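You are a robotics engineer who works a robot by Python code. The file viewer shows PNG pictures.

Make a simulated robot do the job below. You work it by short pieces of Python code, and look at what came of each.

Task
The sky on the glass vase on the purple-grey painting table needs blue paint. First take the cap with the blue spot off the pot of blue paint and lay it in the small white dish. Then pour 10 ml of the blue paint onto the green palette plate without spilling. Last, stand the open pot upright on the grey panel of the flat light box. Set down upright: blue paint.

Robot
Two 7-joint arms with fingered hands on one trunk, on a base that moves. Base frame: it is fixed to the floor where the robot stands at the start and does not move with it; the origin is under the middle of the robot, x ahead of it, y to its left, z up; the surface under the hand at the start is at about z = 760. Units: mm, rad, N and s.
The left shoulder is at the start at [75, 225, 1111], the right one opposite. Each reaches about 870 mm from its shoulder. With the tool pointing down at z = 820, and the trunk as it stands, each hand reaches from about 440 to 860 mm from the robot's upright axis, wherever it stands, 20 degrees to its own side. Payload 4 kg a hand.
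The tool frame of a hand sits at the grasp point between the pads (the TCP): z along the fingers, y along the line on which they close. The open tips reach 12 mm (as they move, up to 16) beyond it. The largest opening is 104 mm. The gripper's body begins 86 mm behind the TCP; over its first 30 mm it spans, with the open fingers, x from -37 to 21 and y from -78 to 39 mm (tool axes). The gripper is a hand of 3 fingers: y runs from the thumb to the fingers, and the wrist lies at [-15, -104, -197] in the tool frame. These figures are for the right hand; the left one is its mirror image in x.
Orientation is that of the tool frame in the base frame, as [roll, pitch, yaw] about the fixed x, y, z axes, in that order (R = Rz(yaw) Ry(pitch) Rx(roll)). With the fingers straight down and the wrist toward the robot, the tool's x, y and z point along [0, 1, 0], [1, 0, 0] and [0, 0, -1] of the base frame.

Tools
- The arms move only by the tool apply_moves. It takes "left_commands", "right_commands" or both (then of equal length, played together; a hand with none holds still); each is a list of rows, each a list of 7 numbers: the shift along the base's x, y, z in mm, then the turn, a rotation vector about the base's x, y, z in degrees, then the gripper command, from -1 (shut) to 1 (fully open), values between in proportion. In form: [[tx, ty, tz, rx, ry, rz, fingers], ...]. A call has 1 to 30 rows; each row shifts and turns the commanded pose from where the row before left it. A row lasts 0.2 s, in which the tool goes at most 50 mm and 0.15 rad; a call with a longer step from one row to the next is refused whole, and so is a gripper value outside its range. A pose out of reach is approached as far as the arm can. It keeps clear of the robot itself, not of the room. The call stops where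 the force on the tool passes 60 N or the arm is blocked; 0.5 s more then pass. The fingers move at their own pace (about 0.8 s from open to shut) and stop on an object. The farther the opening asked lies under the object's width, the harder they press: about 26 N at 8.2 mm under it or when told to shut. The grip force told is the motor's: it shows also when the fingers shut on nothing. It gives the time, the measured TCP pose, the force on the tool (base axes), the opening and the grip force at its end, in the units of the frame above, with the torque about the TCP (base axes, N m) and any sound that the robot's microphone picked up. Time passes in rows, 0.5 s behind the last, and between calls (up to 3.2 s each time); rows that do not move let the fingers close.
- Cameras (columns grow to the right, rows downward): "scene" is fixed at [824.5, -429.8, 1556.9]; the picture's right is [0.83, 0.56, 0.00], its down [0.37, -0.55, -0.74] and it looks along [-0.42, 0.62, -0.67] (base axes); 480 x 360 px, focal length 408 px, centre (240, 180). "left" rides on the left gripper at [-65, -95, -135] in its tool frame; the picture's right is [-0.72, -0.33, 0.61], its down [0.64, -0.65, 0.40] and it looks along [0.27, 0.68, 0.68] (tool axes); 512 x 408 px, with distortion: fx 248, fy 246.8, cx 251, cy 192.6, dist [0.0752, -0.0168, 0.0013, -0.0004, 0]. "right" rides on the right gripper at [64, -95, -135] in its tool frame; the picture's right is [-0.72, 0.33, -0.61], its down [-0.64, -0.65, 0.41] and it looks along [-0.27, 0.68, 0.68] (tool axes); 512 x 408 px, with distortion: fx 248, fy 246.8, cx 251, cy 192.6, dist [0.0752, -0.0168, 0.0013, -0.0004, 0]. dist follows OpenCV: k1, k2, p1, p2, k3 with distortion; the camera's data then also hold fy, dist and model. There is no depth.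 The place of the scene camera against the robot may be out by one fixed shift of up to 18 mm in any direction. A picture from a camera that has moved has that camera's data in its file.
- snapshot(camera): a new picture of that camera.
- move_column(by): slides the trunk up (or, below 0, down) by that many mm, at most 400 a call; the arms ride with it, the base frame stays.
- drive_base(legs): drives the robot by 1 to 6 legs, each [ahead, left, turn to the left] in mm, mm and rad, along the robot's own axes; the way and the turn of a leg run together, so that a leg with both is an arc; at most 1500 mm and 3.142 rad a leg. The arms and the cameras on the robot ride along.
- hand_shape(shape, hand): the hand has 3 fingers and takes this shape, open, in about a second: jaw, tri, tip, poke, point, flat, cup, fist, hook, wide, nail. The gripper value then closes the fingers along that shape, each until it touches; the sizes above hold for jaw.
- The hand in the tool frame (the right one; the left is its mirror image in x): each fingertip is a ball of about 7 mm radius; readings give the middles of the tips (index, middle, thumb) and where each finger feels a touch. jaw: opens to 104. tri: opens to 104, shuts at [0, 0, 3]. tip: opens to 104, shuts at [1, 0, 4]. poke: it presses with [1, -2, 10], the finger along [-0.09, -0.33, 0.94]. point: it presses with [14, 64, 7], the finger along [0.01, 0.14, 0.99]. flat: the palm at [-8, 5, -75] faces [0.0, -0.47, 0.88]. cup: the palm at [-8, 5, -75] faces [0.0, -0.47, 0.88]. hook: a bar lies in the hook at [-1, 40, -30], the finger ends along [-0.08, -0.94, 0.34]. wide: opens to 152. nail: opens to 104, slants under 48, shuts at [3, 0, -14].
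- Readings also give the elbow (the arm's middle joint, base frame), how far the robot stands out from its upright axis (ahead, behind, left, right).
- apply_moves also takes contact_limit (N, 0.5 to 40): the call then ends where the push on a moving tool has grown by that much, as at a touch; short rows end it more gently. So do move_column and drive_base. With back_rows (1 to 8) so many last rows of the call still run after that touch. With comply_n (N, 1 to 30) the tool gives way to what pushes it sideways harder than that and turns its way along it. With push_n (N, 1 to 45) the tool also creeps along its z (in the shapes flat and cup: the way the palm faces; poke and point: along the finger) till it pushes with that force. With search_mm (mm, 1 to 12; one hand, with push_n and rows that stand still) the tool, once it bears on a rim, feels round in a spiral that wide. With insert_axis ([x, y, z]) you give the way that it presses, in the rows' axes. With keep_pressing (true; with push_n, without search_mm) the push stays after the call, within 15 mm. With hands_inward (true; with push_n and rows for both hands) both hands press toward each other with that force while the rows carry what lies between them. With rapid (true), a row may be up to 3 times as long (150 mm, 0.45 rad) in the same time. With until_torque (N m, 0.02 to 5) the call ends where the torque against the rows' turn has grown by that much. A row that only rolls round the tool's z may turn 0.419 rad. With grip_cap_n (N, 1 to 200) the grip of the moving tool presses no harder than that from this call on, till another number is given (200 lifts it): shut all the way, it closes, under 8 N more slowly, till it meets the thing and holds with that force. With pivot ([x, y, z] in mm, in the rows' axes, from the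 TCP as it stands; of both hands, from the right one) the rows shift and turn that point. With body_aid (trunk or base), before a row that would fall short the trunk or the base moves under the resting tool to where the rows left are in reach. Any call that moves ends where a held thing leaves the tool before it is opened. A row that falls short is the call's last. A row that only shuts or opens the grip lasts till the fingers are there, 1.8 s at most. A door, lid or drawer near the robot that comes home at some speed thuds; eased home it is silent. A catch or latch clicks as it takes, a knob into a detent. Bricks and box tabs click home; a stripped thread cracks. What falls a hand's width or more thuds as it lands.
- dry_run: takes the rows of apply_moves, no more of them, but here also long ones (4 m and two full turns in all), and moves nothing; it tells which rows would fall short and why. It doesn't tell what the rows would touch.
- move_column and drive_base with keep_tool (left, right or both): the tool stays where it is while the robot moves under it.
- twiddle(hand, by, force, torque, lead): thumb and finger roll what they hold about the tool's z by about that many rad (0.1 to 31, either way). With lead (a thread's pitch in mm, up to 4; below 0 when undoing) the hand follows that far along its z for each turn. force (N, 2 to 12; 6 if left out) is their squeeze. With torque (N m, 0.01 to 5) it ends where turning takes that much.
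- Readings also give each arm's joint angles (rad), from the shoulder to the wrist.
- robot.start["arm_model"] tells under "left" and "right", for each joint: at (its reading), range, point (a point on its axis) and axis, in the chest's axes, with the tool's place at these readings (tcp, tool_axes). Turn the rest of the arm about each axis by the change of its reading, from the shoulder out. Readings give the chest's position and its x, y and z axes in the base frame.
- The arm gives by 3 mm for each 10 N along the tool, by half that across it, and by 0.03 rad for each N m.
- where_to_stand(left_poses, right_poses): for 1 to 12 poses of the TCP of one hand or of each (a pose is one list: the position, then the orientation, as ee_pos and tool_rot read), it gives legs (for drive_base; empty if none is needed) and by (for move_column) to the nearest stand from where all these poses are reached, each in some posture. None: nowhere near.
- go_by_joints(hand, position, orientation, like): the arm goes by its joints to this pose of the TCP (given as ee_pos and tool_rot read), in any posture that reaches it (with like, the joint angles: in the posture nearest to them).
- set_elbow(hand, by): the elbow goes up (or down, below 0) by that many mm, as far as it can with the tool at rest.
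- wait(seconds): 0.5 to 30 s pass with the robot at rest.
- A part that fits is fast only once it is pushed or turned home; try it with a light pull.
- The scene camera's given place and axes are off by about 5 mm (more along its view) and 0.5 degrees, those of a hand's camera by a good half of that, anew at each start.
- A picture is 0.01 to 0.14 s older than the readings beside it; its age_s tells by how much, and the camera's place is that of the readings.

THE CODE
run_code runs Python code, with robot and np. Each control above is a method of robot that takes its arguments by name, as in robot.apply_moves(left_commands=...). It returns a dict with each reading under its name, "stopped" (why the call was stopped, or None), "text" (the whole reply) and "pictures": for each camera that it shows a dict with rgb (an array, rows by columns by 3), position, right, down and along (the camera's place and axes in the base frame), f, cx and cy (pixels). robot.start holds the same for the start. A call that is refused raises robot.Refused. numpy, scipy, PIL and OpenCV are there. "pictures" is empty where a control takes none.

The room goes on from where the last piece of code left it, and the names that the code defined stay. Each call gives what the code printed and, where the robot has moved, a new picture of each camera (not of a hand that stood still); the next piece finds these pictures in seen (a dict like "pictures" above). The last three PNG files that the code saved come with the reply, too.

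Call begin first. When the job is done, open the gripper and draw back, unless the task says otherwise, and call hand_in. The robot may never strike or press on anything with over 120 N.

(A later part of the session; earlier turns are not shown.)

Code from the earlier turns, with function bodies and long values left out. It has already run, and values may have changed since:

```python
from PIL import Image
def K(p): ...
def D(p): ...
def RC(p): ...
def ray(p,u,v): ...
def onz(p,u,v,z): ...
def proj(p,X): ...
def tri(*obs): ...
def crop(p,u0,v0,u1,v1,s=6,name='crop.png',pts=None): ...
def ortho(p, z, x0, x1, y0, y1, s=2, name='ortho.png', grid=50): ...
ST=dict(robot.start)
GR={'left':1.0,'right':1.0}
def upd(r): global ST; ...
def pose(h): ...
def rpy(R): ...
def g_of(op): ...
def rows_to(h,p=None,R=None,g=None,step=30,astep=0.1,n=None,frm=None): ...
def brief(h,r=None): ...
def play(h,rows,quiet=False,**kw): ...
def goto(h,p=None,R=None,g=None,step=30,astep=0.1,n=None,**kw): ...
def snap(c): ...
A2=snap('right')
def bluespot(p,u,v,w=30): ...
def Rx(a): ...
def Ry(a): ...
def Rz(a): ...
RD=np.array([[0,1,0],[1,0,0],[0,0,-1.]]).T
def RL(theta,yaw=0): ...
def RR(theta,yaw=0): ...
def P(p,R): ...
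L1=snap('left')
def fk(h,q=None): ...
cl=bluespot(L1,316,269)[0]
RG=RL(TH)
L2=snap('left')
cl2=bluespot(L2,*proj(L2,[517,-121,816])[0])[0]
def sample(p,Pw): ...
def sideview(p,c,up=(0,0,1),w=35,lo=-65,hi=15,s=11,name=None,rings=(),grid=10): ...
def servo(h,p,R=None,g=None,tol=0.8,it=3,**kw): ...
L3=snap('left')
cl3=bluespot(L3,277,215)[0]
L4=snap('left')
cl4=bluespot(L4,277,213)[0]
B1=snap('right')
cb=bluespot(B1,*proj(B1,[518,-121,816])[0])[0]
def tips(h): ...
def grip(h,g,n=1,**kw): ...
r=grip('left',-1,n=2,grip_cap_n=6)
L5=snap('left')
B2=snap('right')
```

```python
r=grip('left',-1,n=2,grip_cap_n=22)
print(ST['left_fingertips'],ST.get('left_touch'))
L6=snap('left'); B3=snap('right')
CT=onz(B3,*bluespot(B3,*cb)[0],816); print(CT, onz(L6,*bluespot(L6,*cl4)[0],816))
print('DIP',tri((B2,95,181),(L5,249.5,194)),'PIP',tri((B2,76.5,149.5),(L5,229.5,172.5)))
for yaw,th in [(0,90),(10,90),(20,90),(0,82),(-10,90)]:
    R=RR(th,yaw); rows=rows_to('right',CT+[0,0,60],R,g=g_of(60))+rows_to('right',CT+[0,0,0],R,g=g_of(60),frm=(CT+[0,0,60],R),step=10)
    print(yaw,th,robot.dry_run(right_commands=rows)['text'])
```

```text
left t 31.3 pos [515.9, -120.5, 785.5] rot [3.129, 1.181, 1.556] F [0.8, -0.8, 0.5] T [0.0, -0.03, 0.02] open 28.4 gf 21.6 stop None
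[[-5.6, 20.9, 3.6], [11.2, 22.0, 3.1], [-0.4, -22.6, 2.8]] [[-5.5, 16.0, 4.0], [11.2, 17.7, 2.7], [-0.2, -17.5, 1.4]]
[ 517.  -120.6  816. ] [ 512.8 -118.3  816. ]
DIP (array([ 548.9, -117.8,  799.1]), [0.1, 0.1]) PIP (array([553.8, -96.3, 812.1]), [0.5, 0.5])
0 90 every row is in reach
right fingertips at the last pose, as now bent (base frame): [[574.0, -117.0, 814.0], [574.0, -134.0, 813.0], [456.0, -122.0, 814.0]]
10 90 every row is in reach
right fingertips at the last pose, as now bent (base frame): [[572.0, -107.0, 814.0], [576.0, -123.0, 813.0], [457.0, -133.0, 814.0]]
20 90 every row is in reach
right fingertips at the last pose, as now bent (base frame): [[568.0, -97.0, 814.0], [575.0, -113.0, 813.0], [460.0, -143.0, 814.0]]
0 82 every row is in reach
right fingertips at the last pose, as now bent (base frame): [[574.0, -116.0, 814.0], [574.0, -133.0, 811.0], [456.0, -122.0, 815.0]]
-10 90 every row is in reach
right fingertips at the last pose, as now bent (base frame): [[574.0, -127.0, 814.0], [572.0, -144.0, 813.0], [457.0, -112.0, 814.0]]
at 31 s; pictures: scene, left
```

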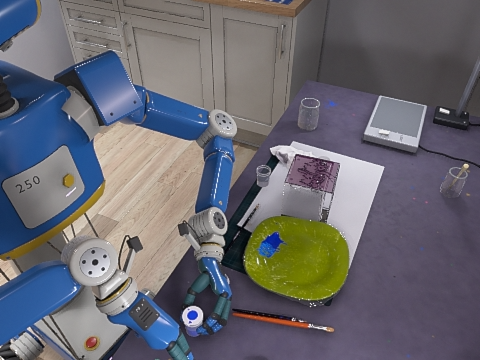

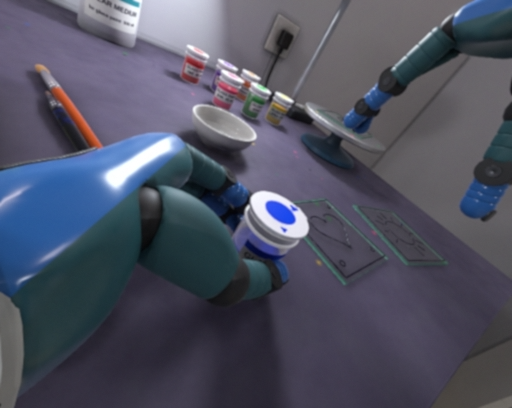

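```python
goto('right',[517,-200,885],RD,g=g_of(58))
goto('right',[517,-120,875],RD,step=15,contact_limit=5)
goto('right',[517,-120,840],RD,step=8,contact_limit=4)
print(tips('right'))
L7=snap('left'); B4=snap('right')
c=bluespot(B4,*proj(B4,CT)[0])[0]; print(c,onz(B4,*c,816), tri((B4,*c),(B3,*bluespot(B3,*cb)[0])))
crop(B4,130,120,330,320,4,'a.png',pts=proj(B4,tips('right')));
crop(L7,200,100,400,300,4,'b.png',pts=proj(L7,tips('right')));
```

```text
right t 32.1 pos [516.4, -201.2, 884.0] rot [3.142, 0.001, 1.57] F [0.2, -0.1, 0.2] T [-0.02, 0.0, 0.01] open 67.2 gf 8.1 stop None
right t 35.8 pos [517.4, -118.6, 877.5] rot [-3.138, 0.003, 1.57] F [0.6, 0.5, 0.6] T [-0.02, 0.0, 0.03] open 57.3 gf 0.1 stop None
right t 37.8 pos [516.0, -121.3, 837.0] rot [3.137, -0.002, 1.567] F [-0.1, -0.3, 0.0] T [0.02, -0.04, -0.04] open 57.3 gf 0.1 stop None
[[ 552.1 -115.1  833. ]
 [ 551.4 -132.4  833.7]
 [ 479.2 -120.7  833.9]]
[221.4 244.3] [ 514.7 -116.7  816. ] (array([ 519.3, -119.3,  808.9]), [0.3, 0.3])
at 38 s; pictures: scene, right, a.png, b.png
```

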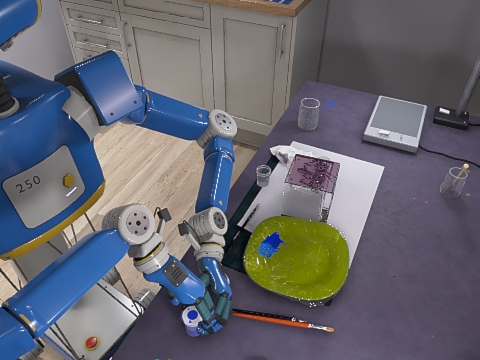

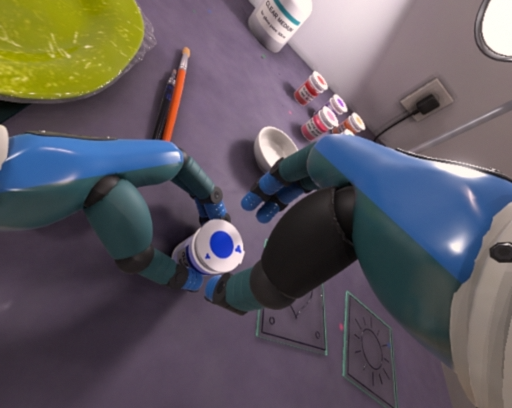

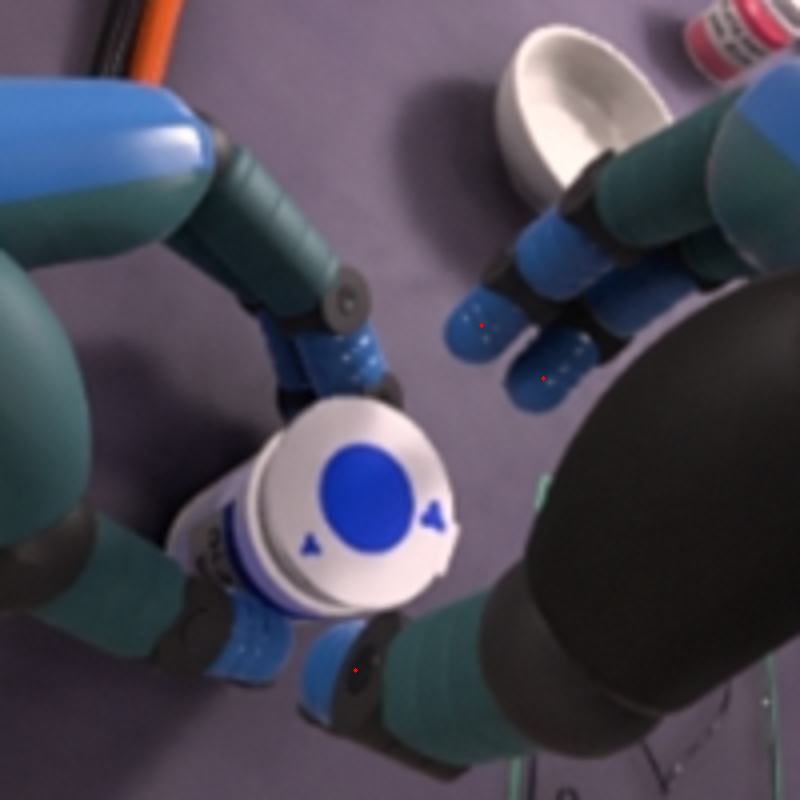

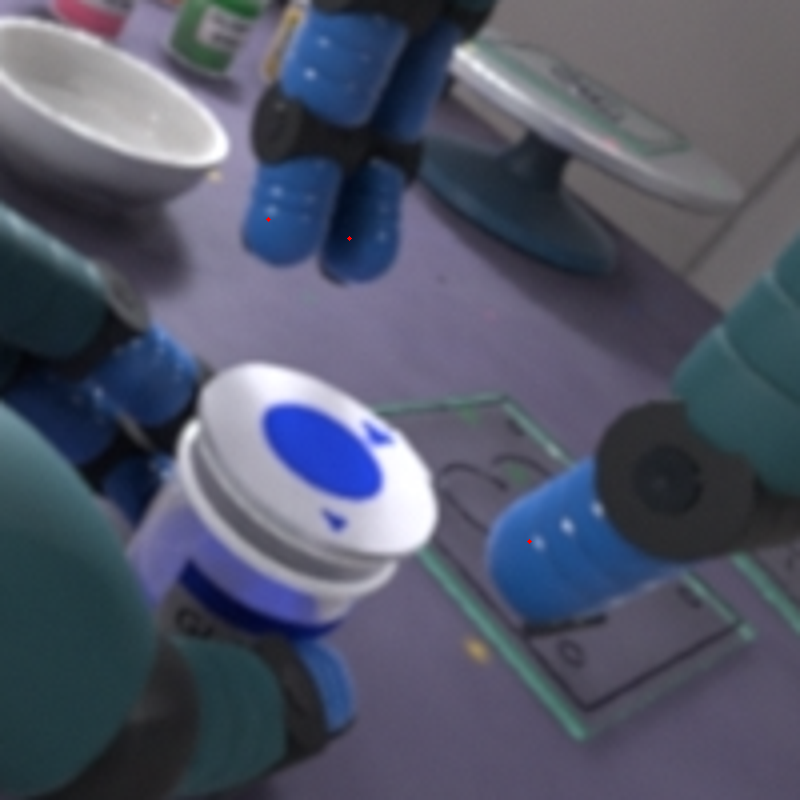

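```python
r=upd(robot.wait(seconds=1)); brief('right')
B4b=snap('right'); c=bluespot(B4b,*proj(B4b,CT)[0])[0]; print(c,onz(B4b,*c,816))
grip('right',g_of(10))
r=play('right',[[0,0,-1.5,0,0,0,GR['right']]]*14,contact_limit=2.5)
print(r['text'])
print(tips('right'))
```

```text
right t 38.8 pos [516.2, -121.4, 837.3] rot [3.135, -0.002, 1.567] F [-0.7, -0.3, 0.4] T [0.0, -0.02, 0.0] open 57.3 gf 0.1 stop None
[221.4 244.3] [ 515. -117.  816.]
right t 40.2 pos [516.1, -121.4, 837.3] rot [3.135, -0.002, 1.567] F [0.0, -1.1, 0.5] T [-0.02, -0.02, -0.02] open 8.7 gf 0.1 stop None
right t 42.9 pos [516.1, -123.9, 826.9] rot [3.135, -0.004, 1.567] F [-0.3, 0.5, 0.8] T [0.01, 0.01, 0.0] open 8.8 gf 0.0 stop stopped in row 11 (right hand): the force on the tool changed by as much as was asked; the commanded pose now lies on the row's line, as far along as the tool got
t: 42.9
left_ee_pos: [515.7, -120.1, 785.3]
left_tool_rot: [3.129, 1.181, 1.556]
left_contact_force: [0.0, -0.2, -0.3]
left_ft_torque: [-0.03, 0.01, -0.02]
left_opening: 28.2
left_gripper_force: 22.4
left_shape: jaw
left_fingertips: [[-6.0, 21.1, 3.7], [11.2, 22.0, 3.1], [0.2, -22.9, 3.3]]
left_touch: [[-6.2, 17.3, 2.5], [11.5, 18.1, 3.3], [-0.1, -18.6, 1.2]]
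left_joint angles: [0.541, 0.934, -0.97, 2.025, 0.311, -0.288, 2.002]
left_elbow: [236.5, 338.8, 888.0]
right_ee_pos: [516.1, -123.9, 826.9]
right_tool_rot: [3.135, -0.004, 1.567]
right_contact_force: [-0.3, 0.5, 0.8]
right_ft_torque: [0.01, 0.01, 0.0]
right_opening: 8.8
right_gripper_force: 0.0
right_shape: jaw
right_fingertips: [[5.7, 12.4, 4.3], [-10.7, 12.3, 4.2], [0.2, -13.4, 3.3]]
right_touch: [[9.7, 12.6, 12.3], -, [3.3, -15.6, 12.0]]
right_joint angles: [1.326, 0.726, -1.265, 2.075, -2.334, 1.571, -1.536]
right_elbow: [385.9, -457.0, 1036.5]
right joints allow a turn about the tool's z of: [4.887, -1.047]
trunk travel left (down, up): [-465.0, 475.0]
robot x, y, heading: [-1.6, -116.1, -0.001]
stands out: [577.0, 306.0, 526.0, 399.0]
chest position: [3.1, -115.8, 1049.5]
chest axes: [[1.0, -0.0021, -0.0024], [0.0021, 1.0, -0.0007], [0.0024, 0.0007, 1.0]]
stopped in row 11 (right hand): the force on the tool changed by as much as was asked; the commanded pose now lies on the row's line, as far along as the tool got
[[ 528.5 -118.2  822.7]
 [ 528.4 -134.6  822.7]
 [ 502.7 -123.6  823.5]]
at 43 s; pictures: scene, right
```

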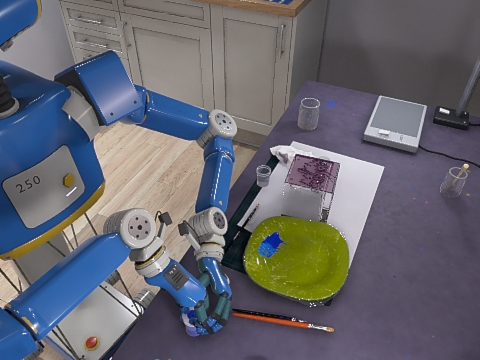

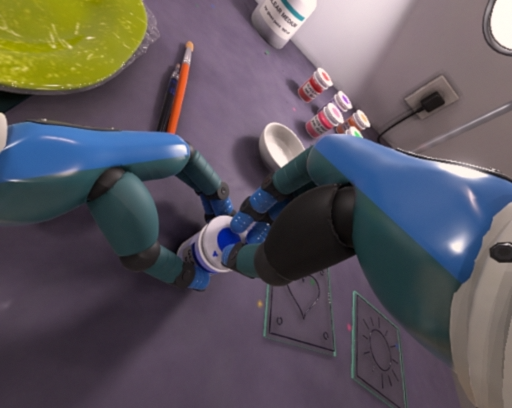

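```python
play('right',[[0,1,4,0,0,0,GR['right']]]*2)
grip('right',g_of(56))
servo('right',[516,-118,828],RD,step=4)
goto('right',[516,-118,815],RD,step=2,contact_limit=3)
print(tips('right'), ST.get('right_touch'), ST.get('left_touch'))
L8=snap('left'); B5=snap('right')
c=bluespot(B5,*proj(B5,[516,-118,815])[0])[0]; print(c,onz(B5,*c,815))
crop(B5,150,130,330,310,5,'a.png',pts=proj(B5,tips('right')));
crop(L8,200,130,380,310,5,'b.png',pts=proj(L8,tips('right')));
```

```text
right t 43.7 pos [516.1, -119.8, 834.8] rot [3.137, -0.002, 1.567] F [0.2, 0.3, -0.5] T [-0.01, 0.01, 0.02] open 8.8 gf 0.1 stop None
right t 44.7 pos [516.0, -120.0, 834.9] rot [3.135, -0.002, 1.567] F [0.7, -0.6, 0.0] T [0.01, 0.0, 0.01] open 55.0 gf 0.1 stop None
right t 46.6 pos [515.1, -118.0, 827.2] rot [3.141, 0.0, 1.567] F [0.4, -0.1, -0.1] T [-0.02, 0.0, 0.01] open 55.6 gf 0.0 stop None
right t 48.5 pos [517.4, -118.5, 814.2] rot [3.141, 0.001, 1.575] F [0.7, -1.0, 0.9] T [0.04, -0.02, -0.04] open 55.8 gf 0.1 stop None
[[ 552.4 -112.1  810. ]
 [ 552.5 -129.2  810. ]
 [ 481.9 -117.8  811.1]] [[9.8, 36.0, 10.6], None, None] [[-5.7, 16.8, 3.4], [9.6, 17.4, 2.6], [-1.2, -18.0, 0.6]]
[241.3 241.3] [ 514.7 -116.9  815. ]
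at 49 s; pictures: scene, right, a.png, b.png
```

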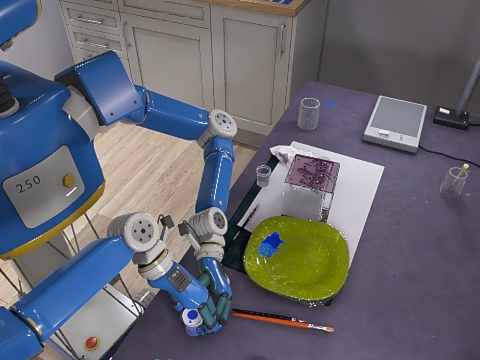

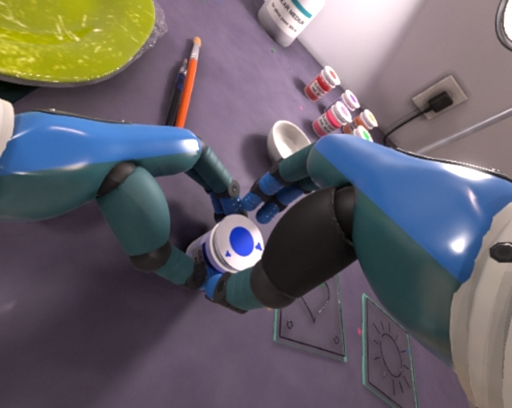

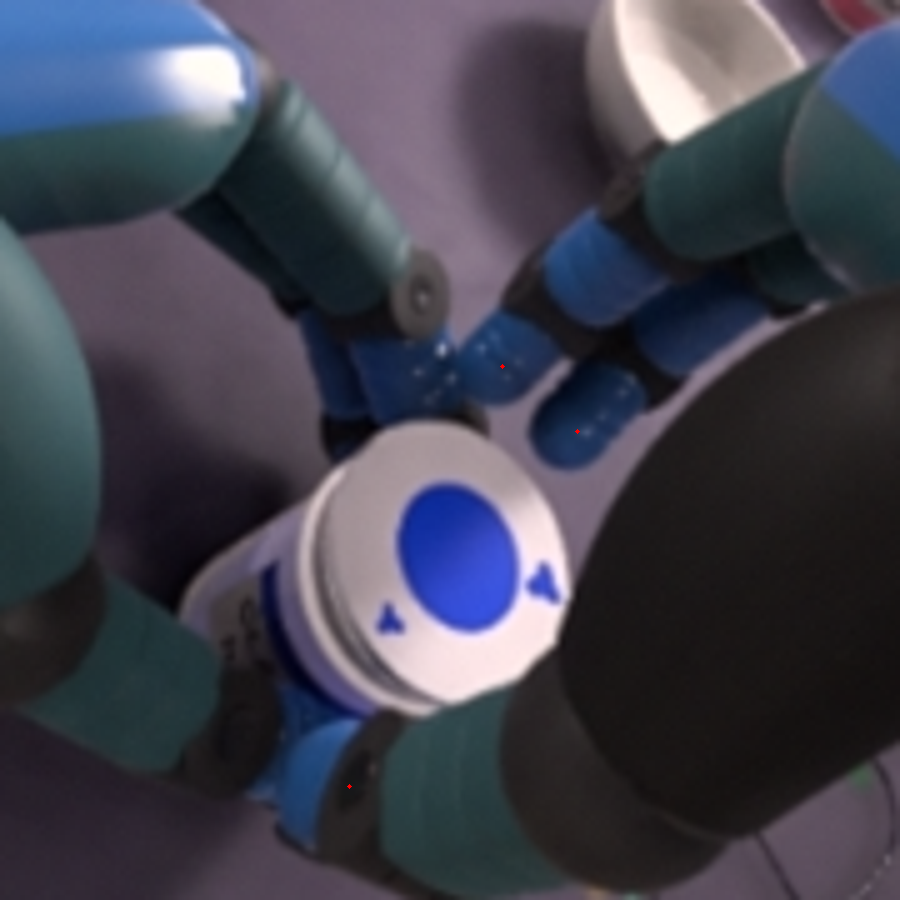

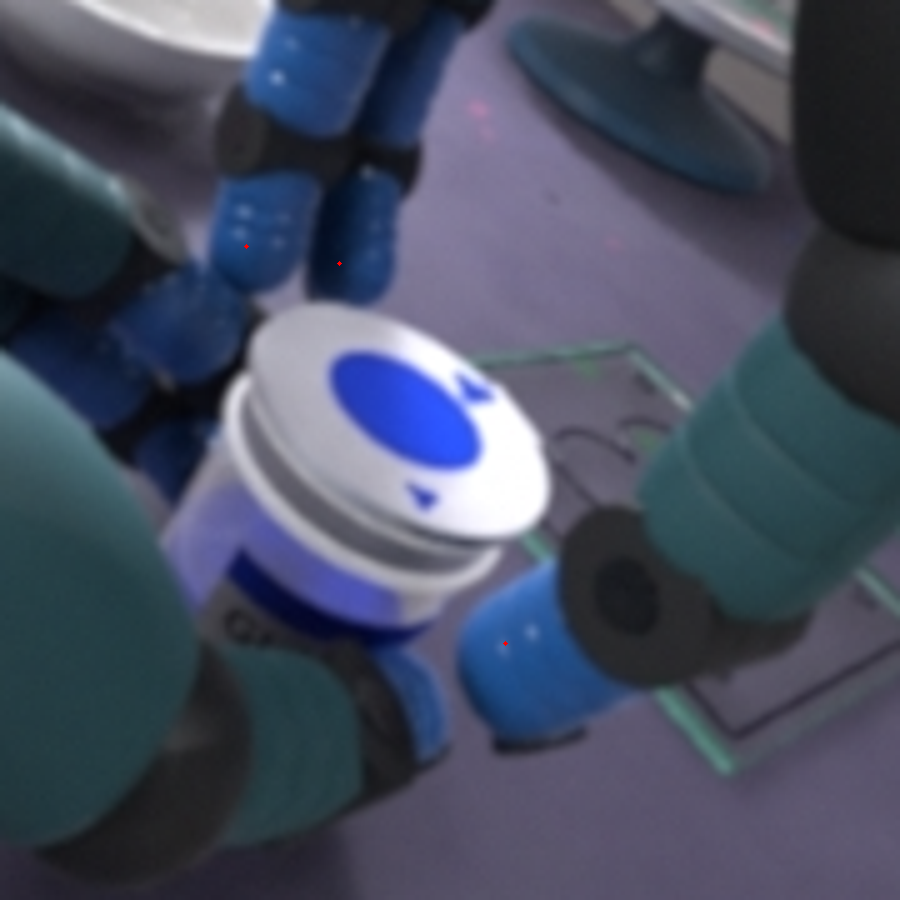

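```python
def tch(h):
    p,R=pose(h); t=ST.get(h+'_touch')
    return None if t is None else [None if x is None else (R@np.array(x)+p).round(1).tolist() for x in t]
def upd(r):
    global ST
    for h in ('left','right'):
        if h+'_ee_pos' in r:
            ST.pop(h+'_touch',None); ST.pop(h+'_mean force',None)
    for k,v in r.items():
        if k!='pictures': ST[k]=v
    return r
play('right',[[-1.5,-0.7,0.8,0,0,0,g_of(48)]])
r=grip('right',-1,n=2,grip_cap_n=6)
print(tips('right'),tch('right'),ST['right_mean force'],ST['left_mean force'])
L9=snap('left'); B6=snap('right')
crop(B6,150,130,330,310,5,'a.png',pts=proj(B6,tips('right')));
crop(L9,200,130,380,310,5,'b.png',pts=proj(L9,tips('right')));
```

```text
right t 49.2 pos [514.8, -119.5, 815.7] rot [3.141, 0.001, 1.575] F [-1.1, -0.3, 0.8] T [0.02, 0.02, -0.03] open 43.3 gf 0.0 stop None
right t 50.6 pos [515.1, -119.4, 815.2] rot [3.141, 0.001, 1.575] F [-0.3, 0.0, 0.5] T [0.02, 0.01, 0.03] open 37.5 gf 6.0 stop None
[[ 539.7 -112.7  811.5]
 [ 537.6 -130.8  810.8]
 [ 489.  -119.8  811.7]] [[534.7, -114.3, 811.7], [532.7, -128.2, 812.5], [494.5, -119.9, 812.0]] [-0.24, -0.28, 0.59] [0.02, 0.37, 0.01]
at 51 s; pictures: scene, right, a.png, b.png
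```

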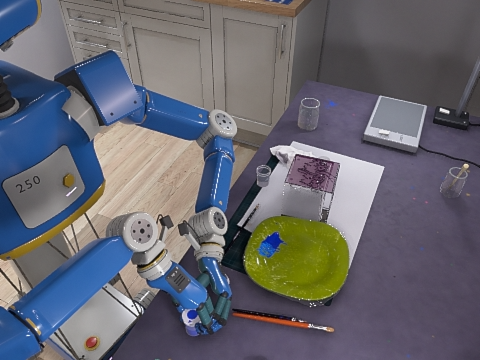

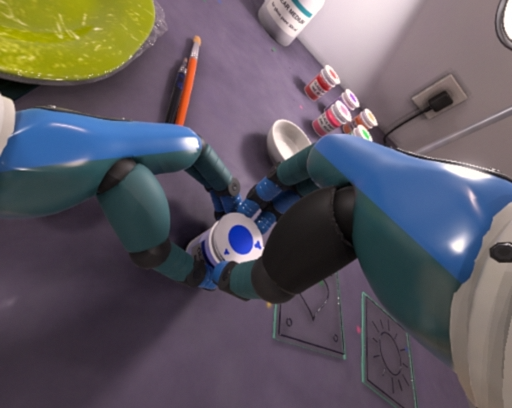

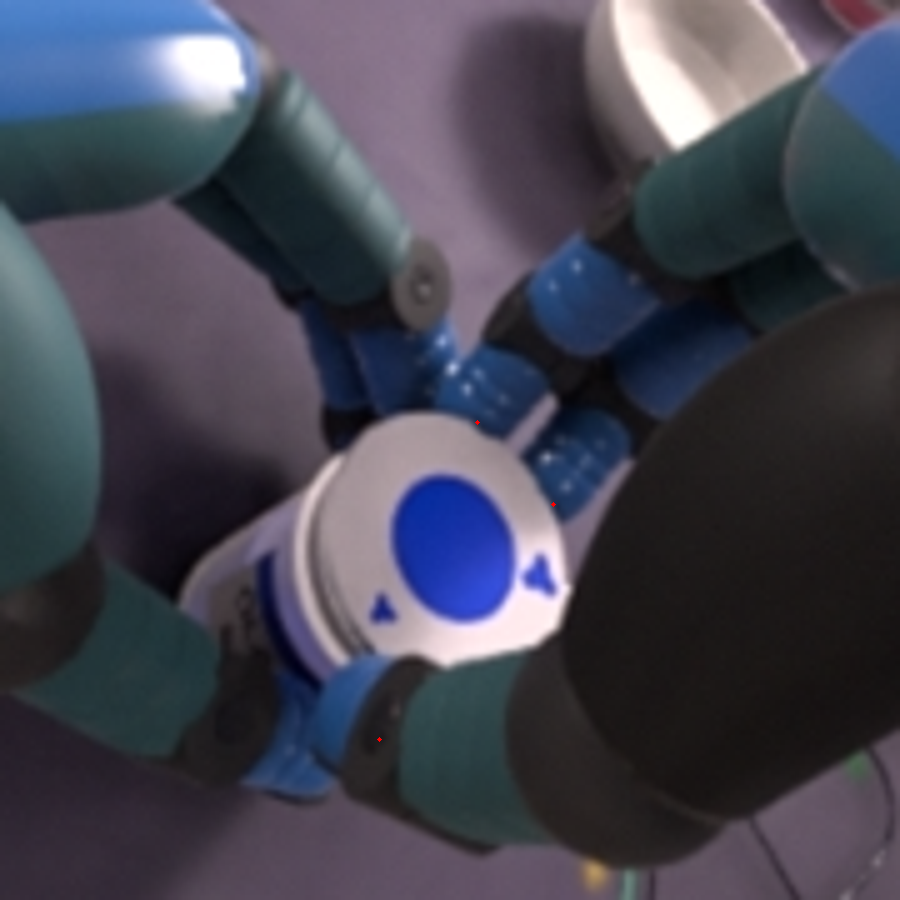

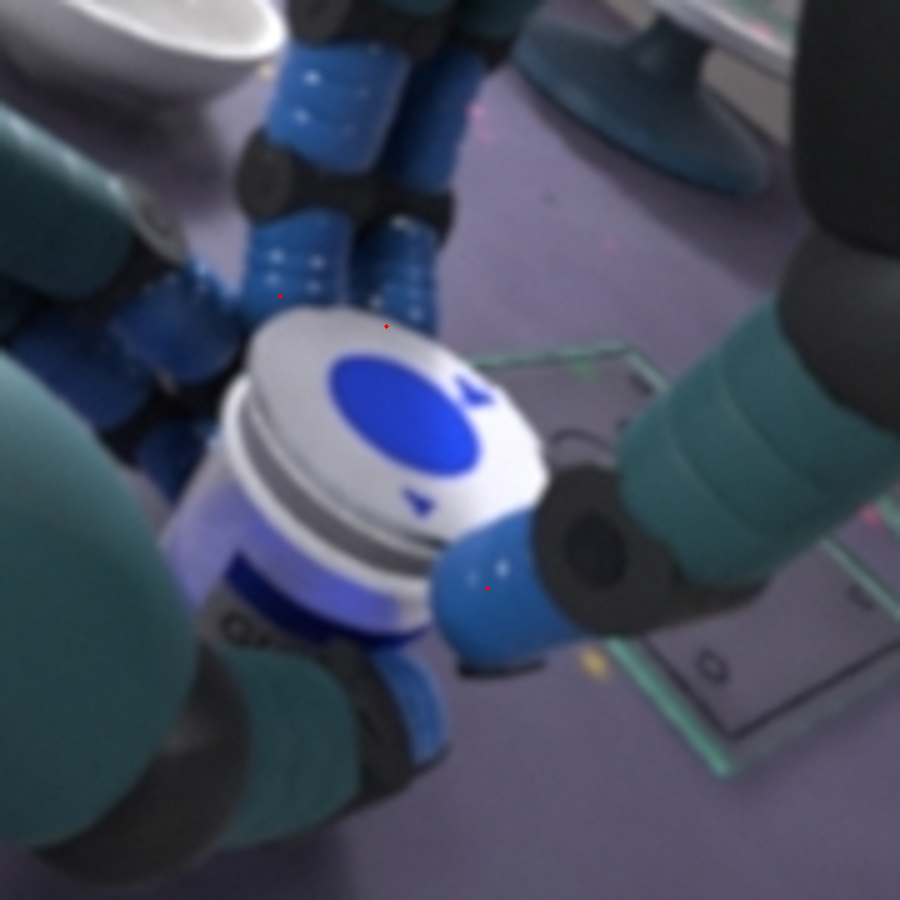

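```python
r=grip('right',-1,n=2,grip_cap_n=14)
print(tch('right'))
for i in range(4):
    r=play('right',[[0,0,1,0,0,0,-1]]*2+[[0,0,0,0,0,0,-1]]*2,quiet=True)
    print(ST['right_ee_pos'],ST['right_mean force'],ST['right_opening'],'|',ST['left_ee_pos'],ST.get('left_mean force'),ST['left_contact_force'],r['stopped'],[l for l in r['text'].split('\n') if 'sound' in l or 'click' in l or 'hear' in l])
    if abs(ST['right_mean force'][2])>12: break
print(tch('right'))
L10=snap('left'); B7=snap('right')
crop(B7,150,130,330,310,5,'a.png');
crop(L10,200,130,380,310,5,'b.png');
```

```text
right t 52.0 pos [514.6, -119.4, 815.5] rot [-3.14, 0.0, 1.576] F [-0.2, 0.6, 0.0] T [0.02, 0.09, -0.02] open 35.1 gf 13.9 stop None
[[534.7, -113.7, 812.8], [532.0, -129.2, 813.8], [494.1, -119.4, 813.2]]
[516.0, -119.1, 818.2] [0.81, 0.52, -1.37] 35.1 | [516.1, -119.9, 786.4] [-0.53, -0.37, 3.69] [0.1, -0.4, 3.8] None []
[515.8, -119.5, 819.6] [0.44, 0.46, -5.78] 34.8 | [516.7, -120.6, 786.8] [-0.35, -0.33, 5.11] [-0.8, -0.1, 4.8] None []
[515.5, -118.4, 822.7] [0.06, -0.02, 0.09] 31.0 | [516.5, -119.9, 786.1] [0.22, -0.5, -0.29] [-0.1, -1.0, -0.6] None ['heard: pop']
[515.2, -119.3, 823.2] [0.36, -0.4, -0.09] 31.0 | [516.5, -119.7, 786.1] [-0.4, 0.39, -0.54] [-0.1, 0.9, -1.1] None []
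[[532.6, -114.2, 821.9], [531.7, -127.9, 819.8], [497.3, -119.2, 822.1]]
at 56 s; pictures: scene, right, a.png, b.png
```

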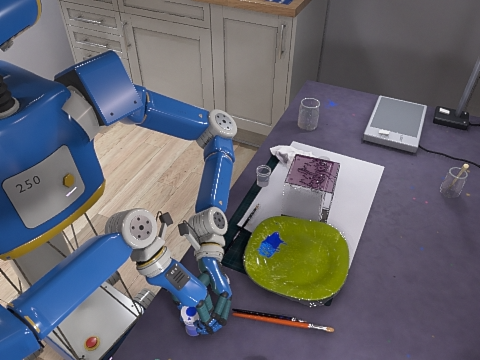

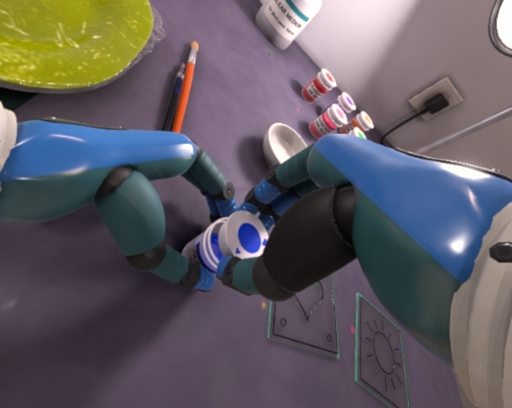

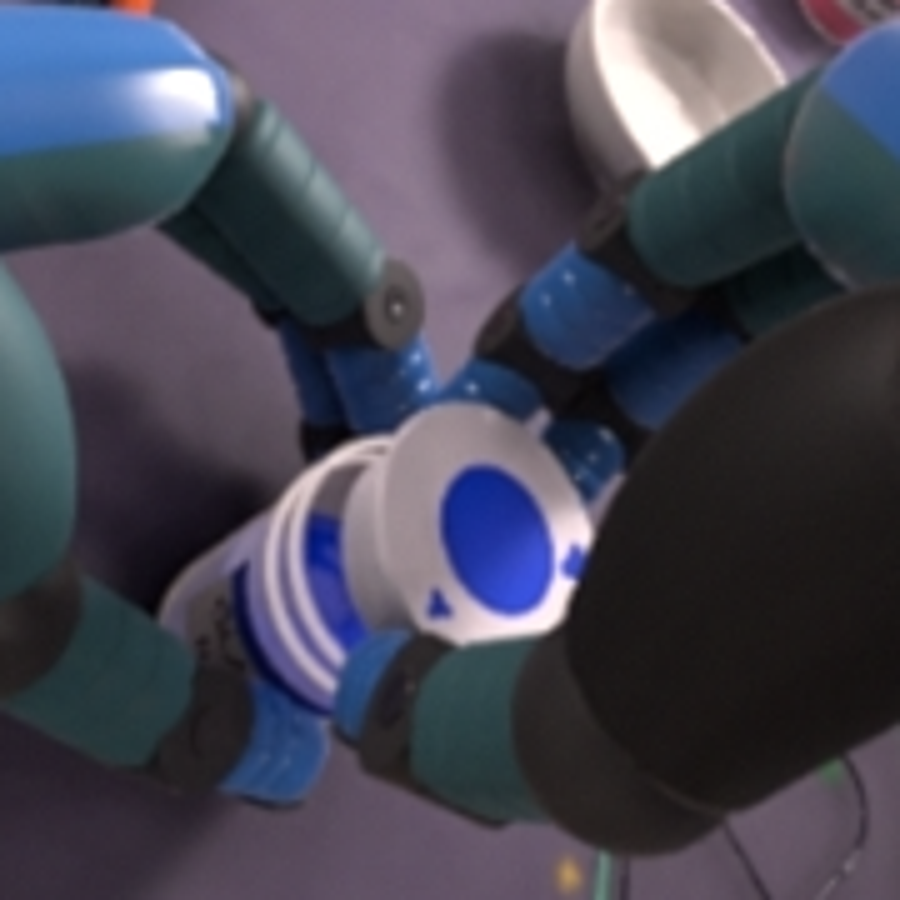

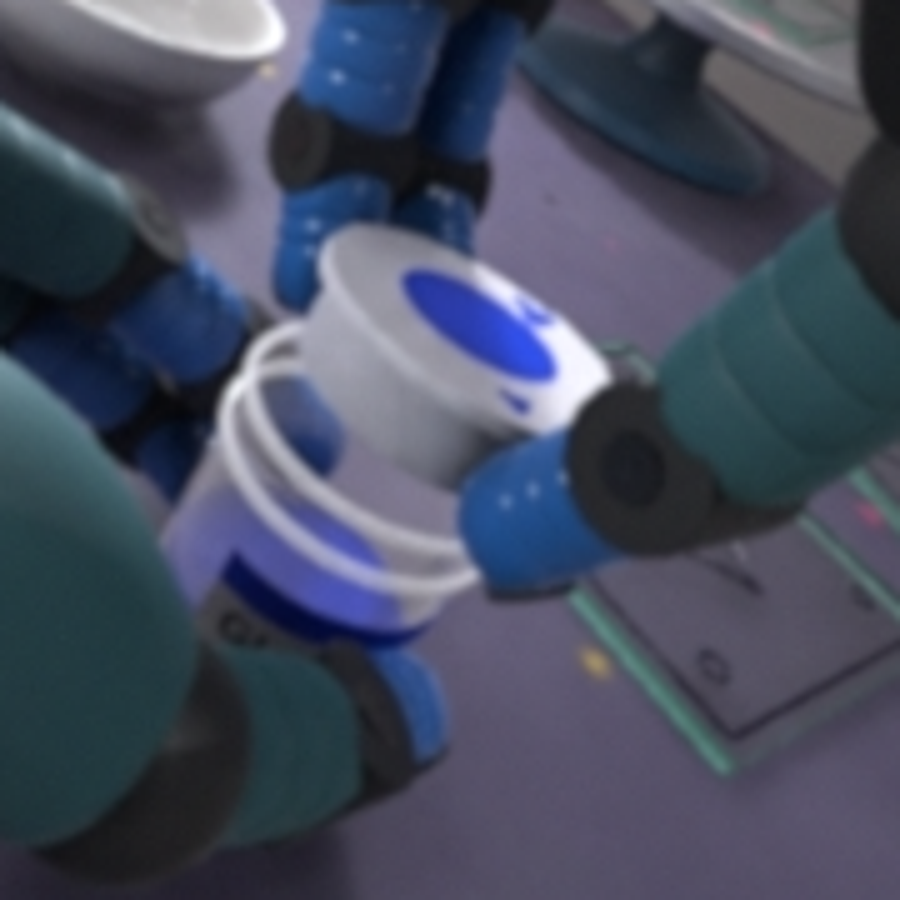

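```python
play('right',[[0,0,3,0,0,0,-1]]*4+[[0,-2,7,0,0,0,-1]]*5)
print(tch('right'))
goto('right',[600,-160,880],RD,step=15)
goto('right',[680,-160,860],RD,step=15)
print(ST.get('right_touch'),ST['right_fingertips'])
B8=snap('right'); L11=snap('left')
crop(B8,130,130,330,330,5,'a.png');
crop(L11,150,50,380,310,4,'b.png');
```

```text
right t 58.6 pos [516.1, -128.4, 871.5] rot [3.14, 0.0, 1.579] F [-0.4, -1.2, 0.1] T [-0.03, 0.01, 0.0] open 30.4 gf 13.9 stop None
[[534.1, -123.2, 869.9], [532.5, -137.3, 868.5], [498.0, -128.6, 869.7]]
right t 60.4 pos [601.6, -160.2, 877.9] rot [3.14, -0.005, 1.569] F [-0.4, 0.8, -0.1] T [0.02, 0.04, -0.03] open 30.4 gf 13.8 stop None
right t 62.1 pos [677.9, -160.8, 862.3] rot [3.141, 0.004, 1.568] F [-0.8, 0.0, 0.2] T [-0.01, 0.02, 0.01] open 30.4 gf 13.8 stop None
[[5.1, 17.7, 1.9], [-8.7, 15.9, 3.5], [0.5, -18.0, 1.5]] [[6.2, 22.1, 4.6], [-10.8, 19.6, 3.7], [-0.2, -21.9, 2.5]]
at 62 s; pictures: scene, right, a.png, b.png
```

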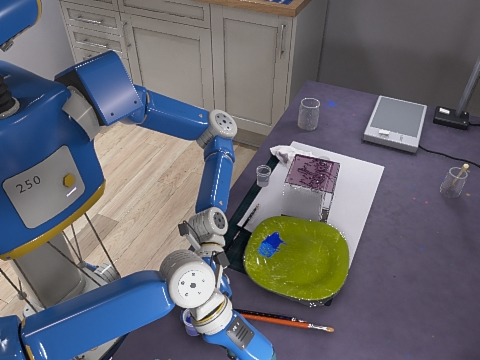

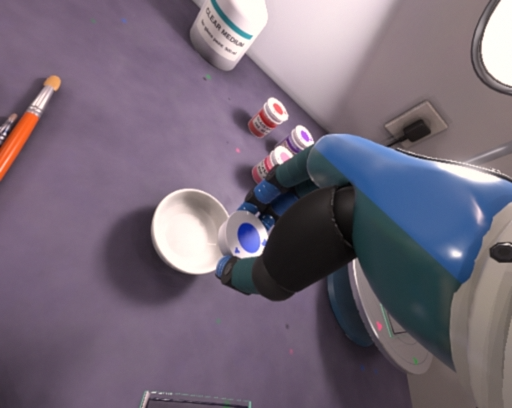

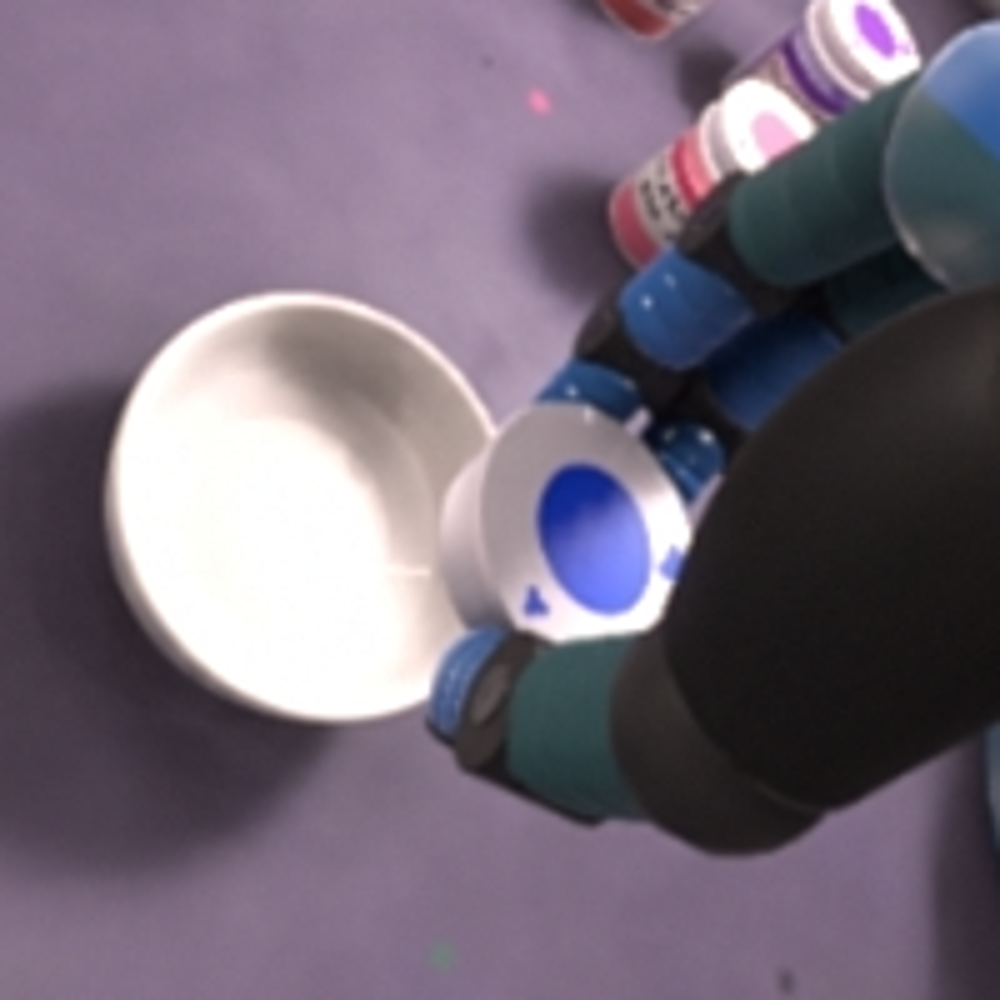

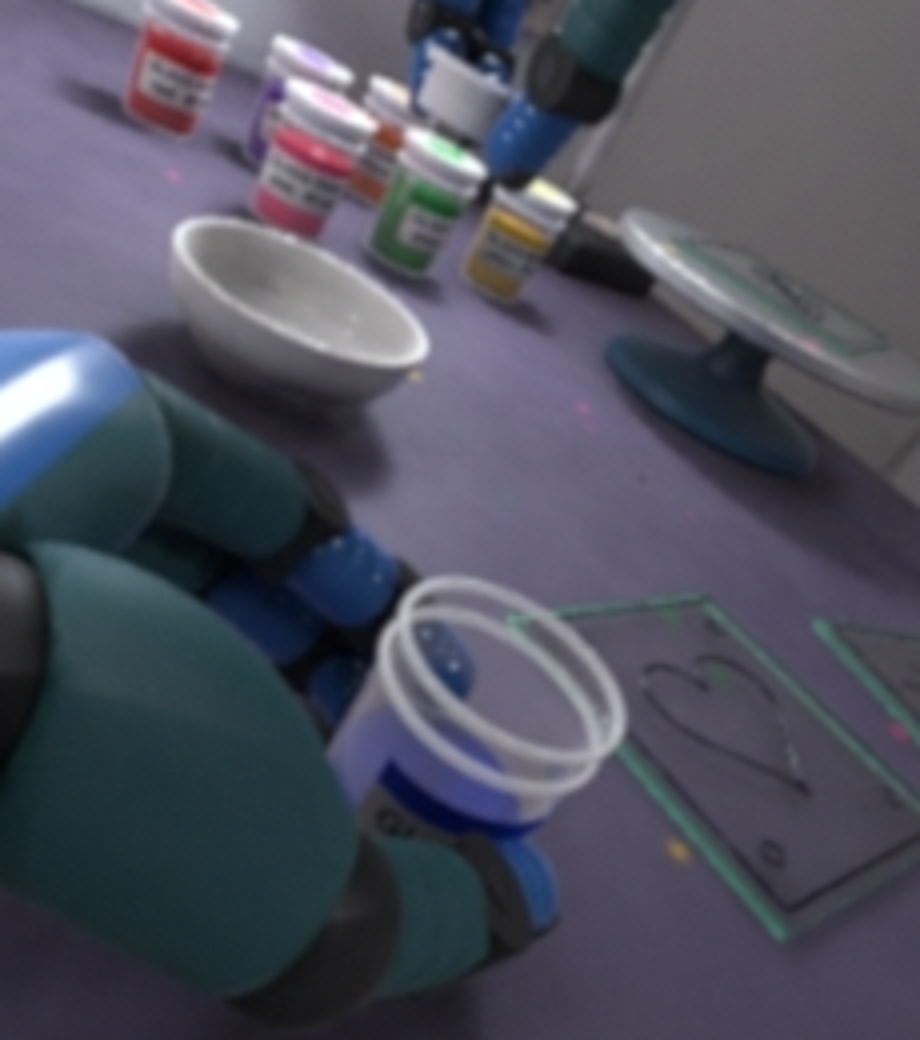

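```python
ims=[ortho(p,790,645,755,-200,-90,5,None,10) for p in (B8,A2,L11)]
Image.fromarray(np.hstack(ims)).save('a.png')
```

```text
at 62 s; pictures: a.png
```

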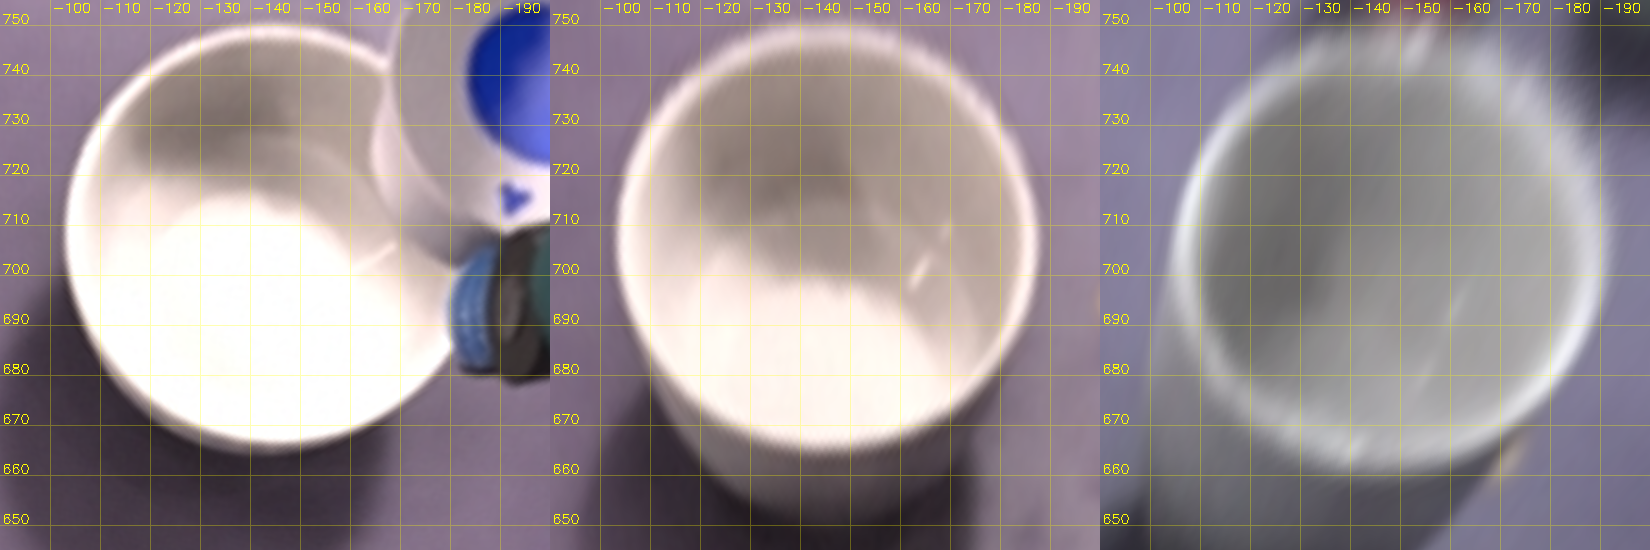

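```python
servo('right',[708,-145,815],RD,step=15,it=2)
r=goto('right',[708,-145,778],RD,step=2.5,contact_limit=2)
print(ST.get('right_touch'),ST['right_fingertips'])
B9=snap('right'); L12=snap('left')
crop(B9,150,140,330,340,5,'a.png');
crop(L12,170,70,290,170,7,'b.png');
```

```text
right t 63.8 pos [709.7, -143.3, 814.6] rot [3.139, 0.002, 1.568] F [-0.5, 0.4, 0.1] T [-0.02, 0.01, 0.0] open 30.8 gf 13.8 stop None
right t 67.0 pos [708.3, -146.1, 788.6] rot [-3.139, -0.001, 1.576] F [0.4, 1.0, 0.7] T [0.0, -0.02, 0.0] open 30.9 gf 13.7 stop stopped in row 13 (right hand): the force on the tool changed by as much as was asked; the commanded pose now lies on the row's line, as far along as the tool got
[[5.4, 18.4, 1.7], [-9.3, 16.0, 2.9], [0.5, -18.0, 0.6]] [[5.5, 21.2, 3.6], [-10.7, 20.2, 2.1], [0.4, -22.7, 2.0]]
at 67 s; pictures: scene, right, a.png, b.png
```

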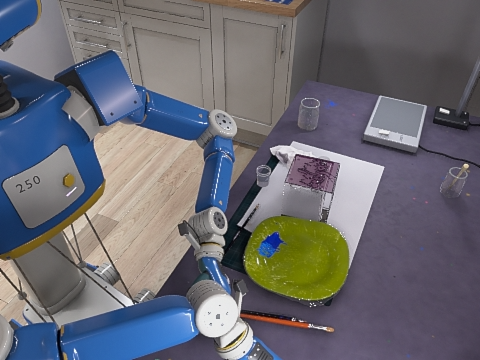

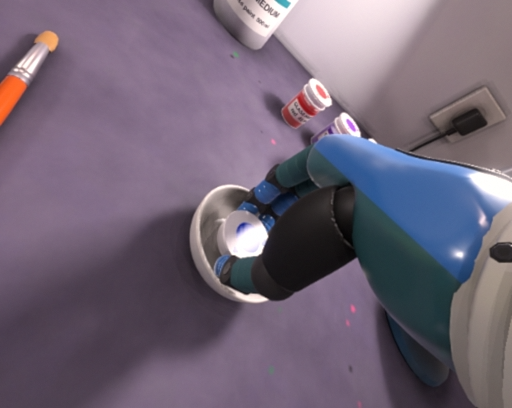

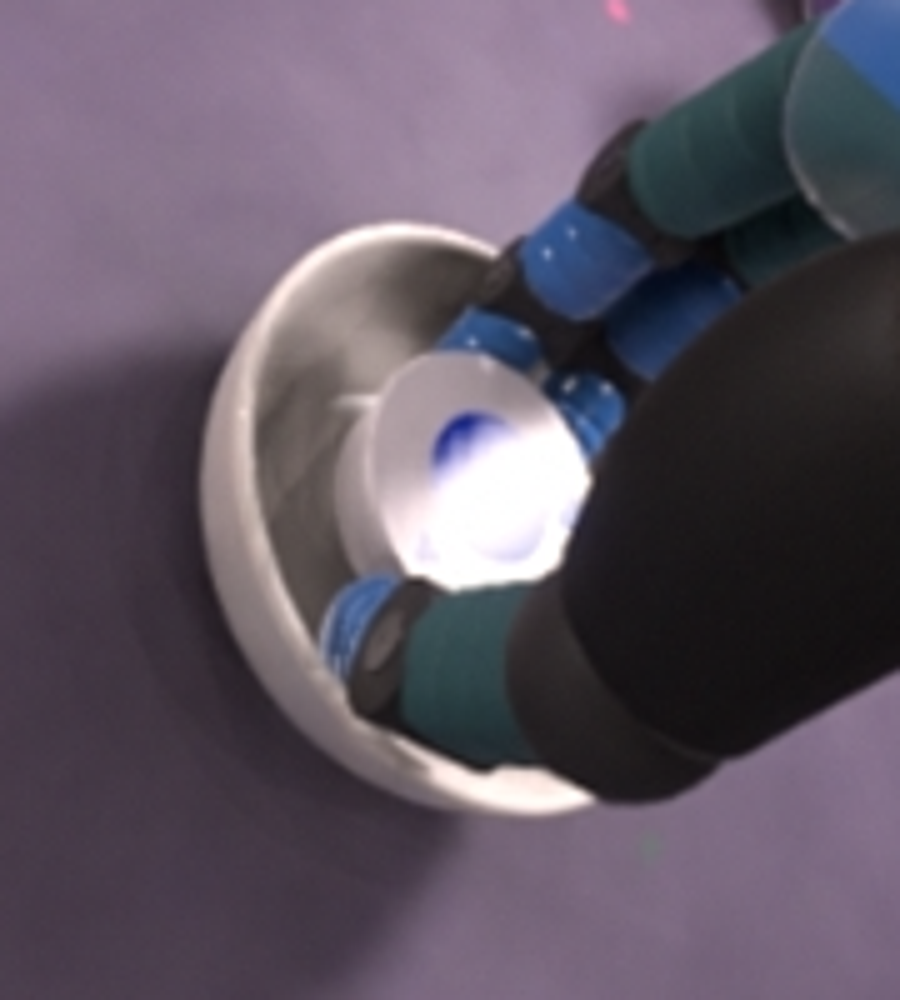

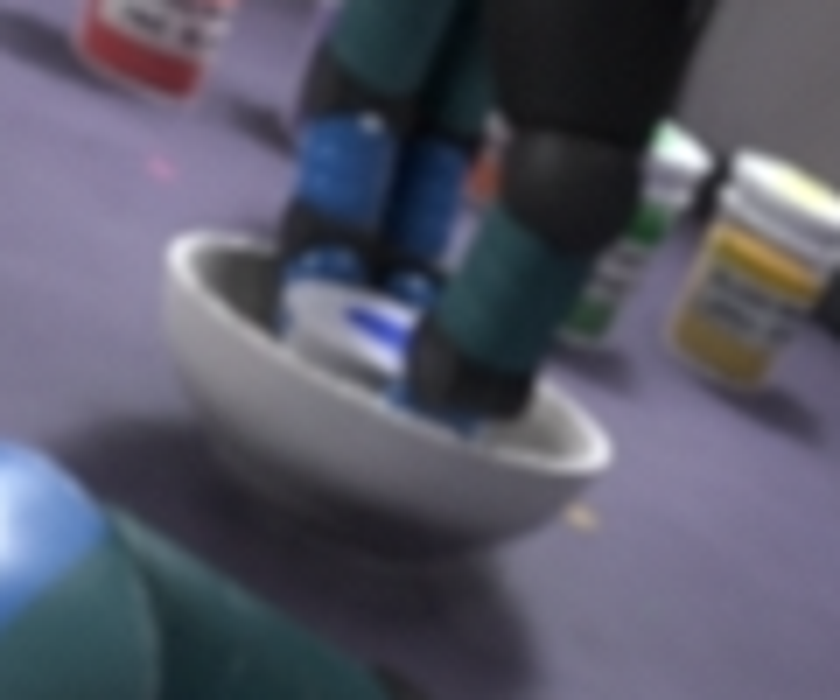

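```python
ims=[ortho(p,790,645,765,-200,-90,5,None,10) for p in (B9,L12)]
Image.fromarray(np.hstack(ims)).save('a.png')
r=play('right',[[1,0,0,0,0,0,-1]]*2+[[0,0,-1,0,0,0,-1]]*10,contact_limit=2.5)
r=grip('right',-1,n=3); print(ST['right_mean force'],ST.get('right_touch'))
B10=snap('right'); crop(B10,150,140,330,340,5,'b.png');
```

```text
right t 68.9 pos [711.2, -144.0, 787.7] rot [-3.141, -0.001, 1.576] F [0.3, 0.7, 1.9] T [-0.01, -0.03, -0.03] open 30.8 gf 14.1 stop stopped in row 6 (right hand): the force on the tool changed by as much as was asked; the commanded pose now lies on the row's line, as far along as the tool got
right t 69.5 pos [710.5, -145.4, 788.0] rot [-3.139, -0.001, 1.576] F [-1.1, 0.5, 1.2] T [-0.03, -0.01, 0.03] open 30.3 gf 14.0 stop None
[-0.47, -0.02, 1.06] [[4.7, 17.7, 2.2], [-8.3, 15.1, 3.2], [-1.1, -18.7, -0.3]]
at 70 s; pictures: scene, right, a.png, b.png
```

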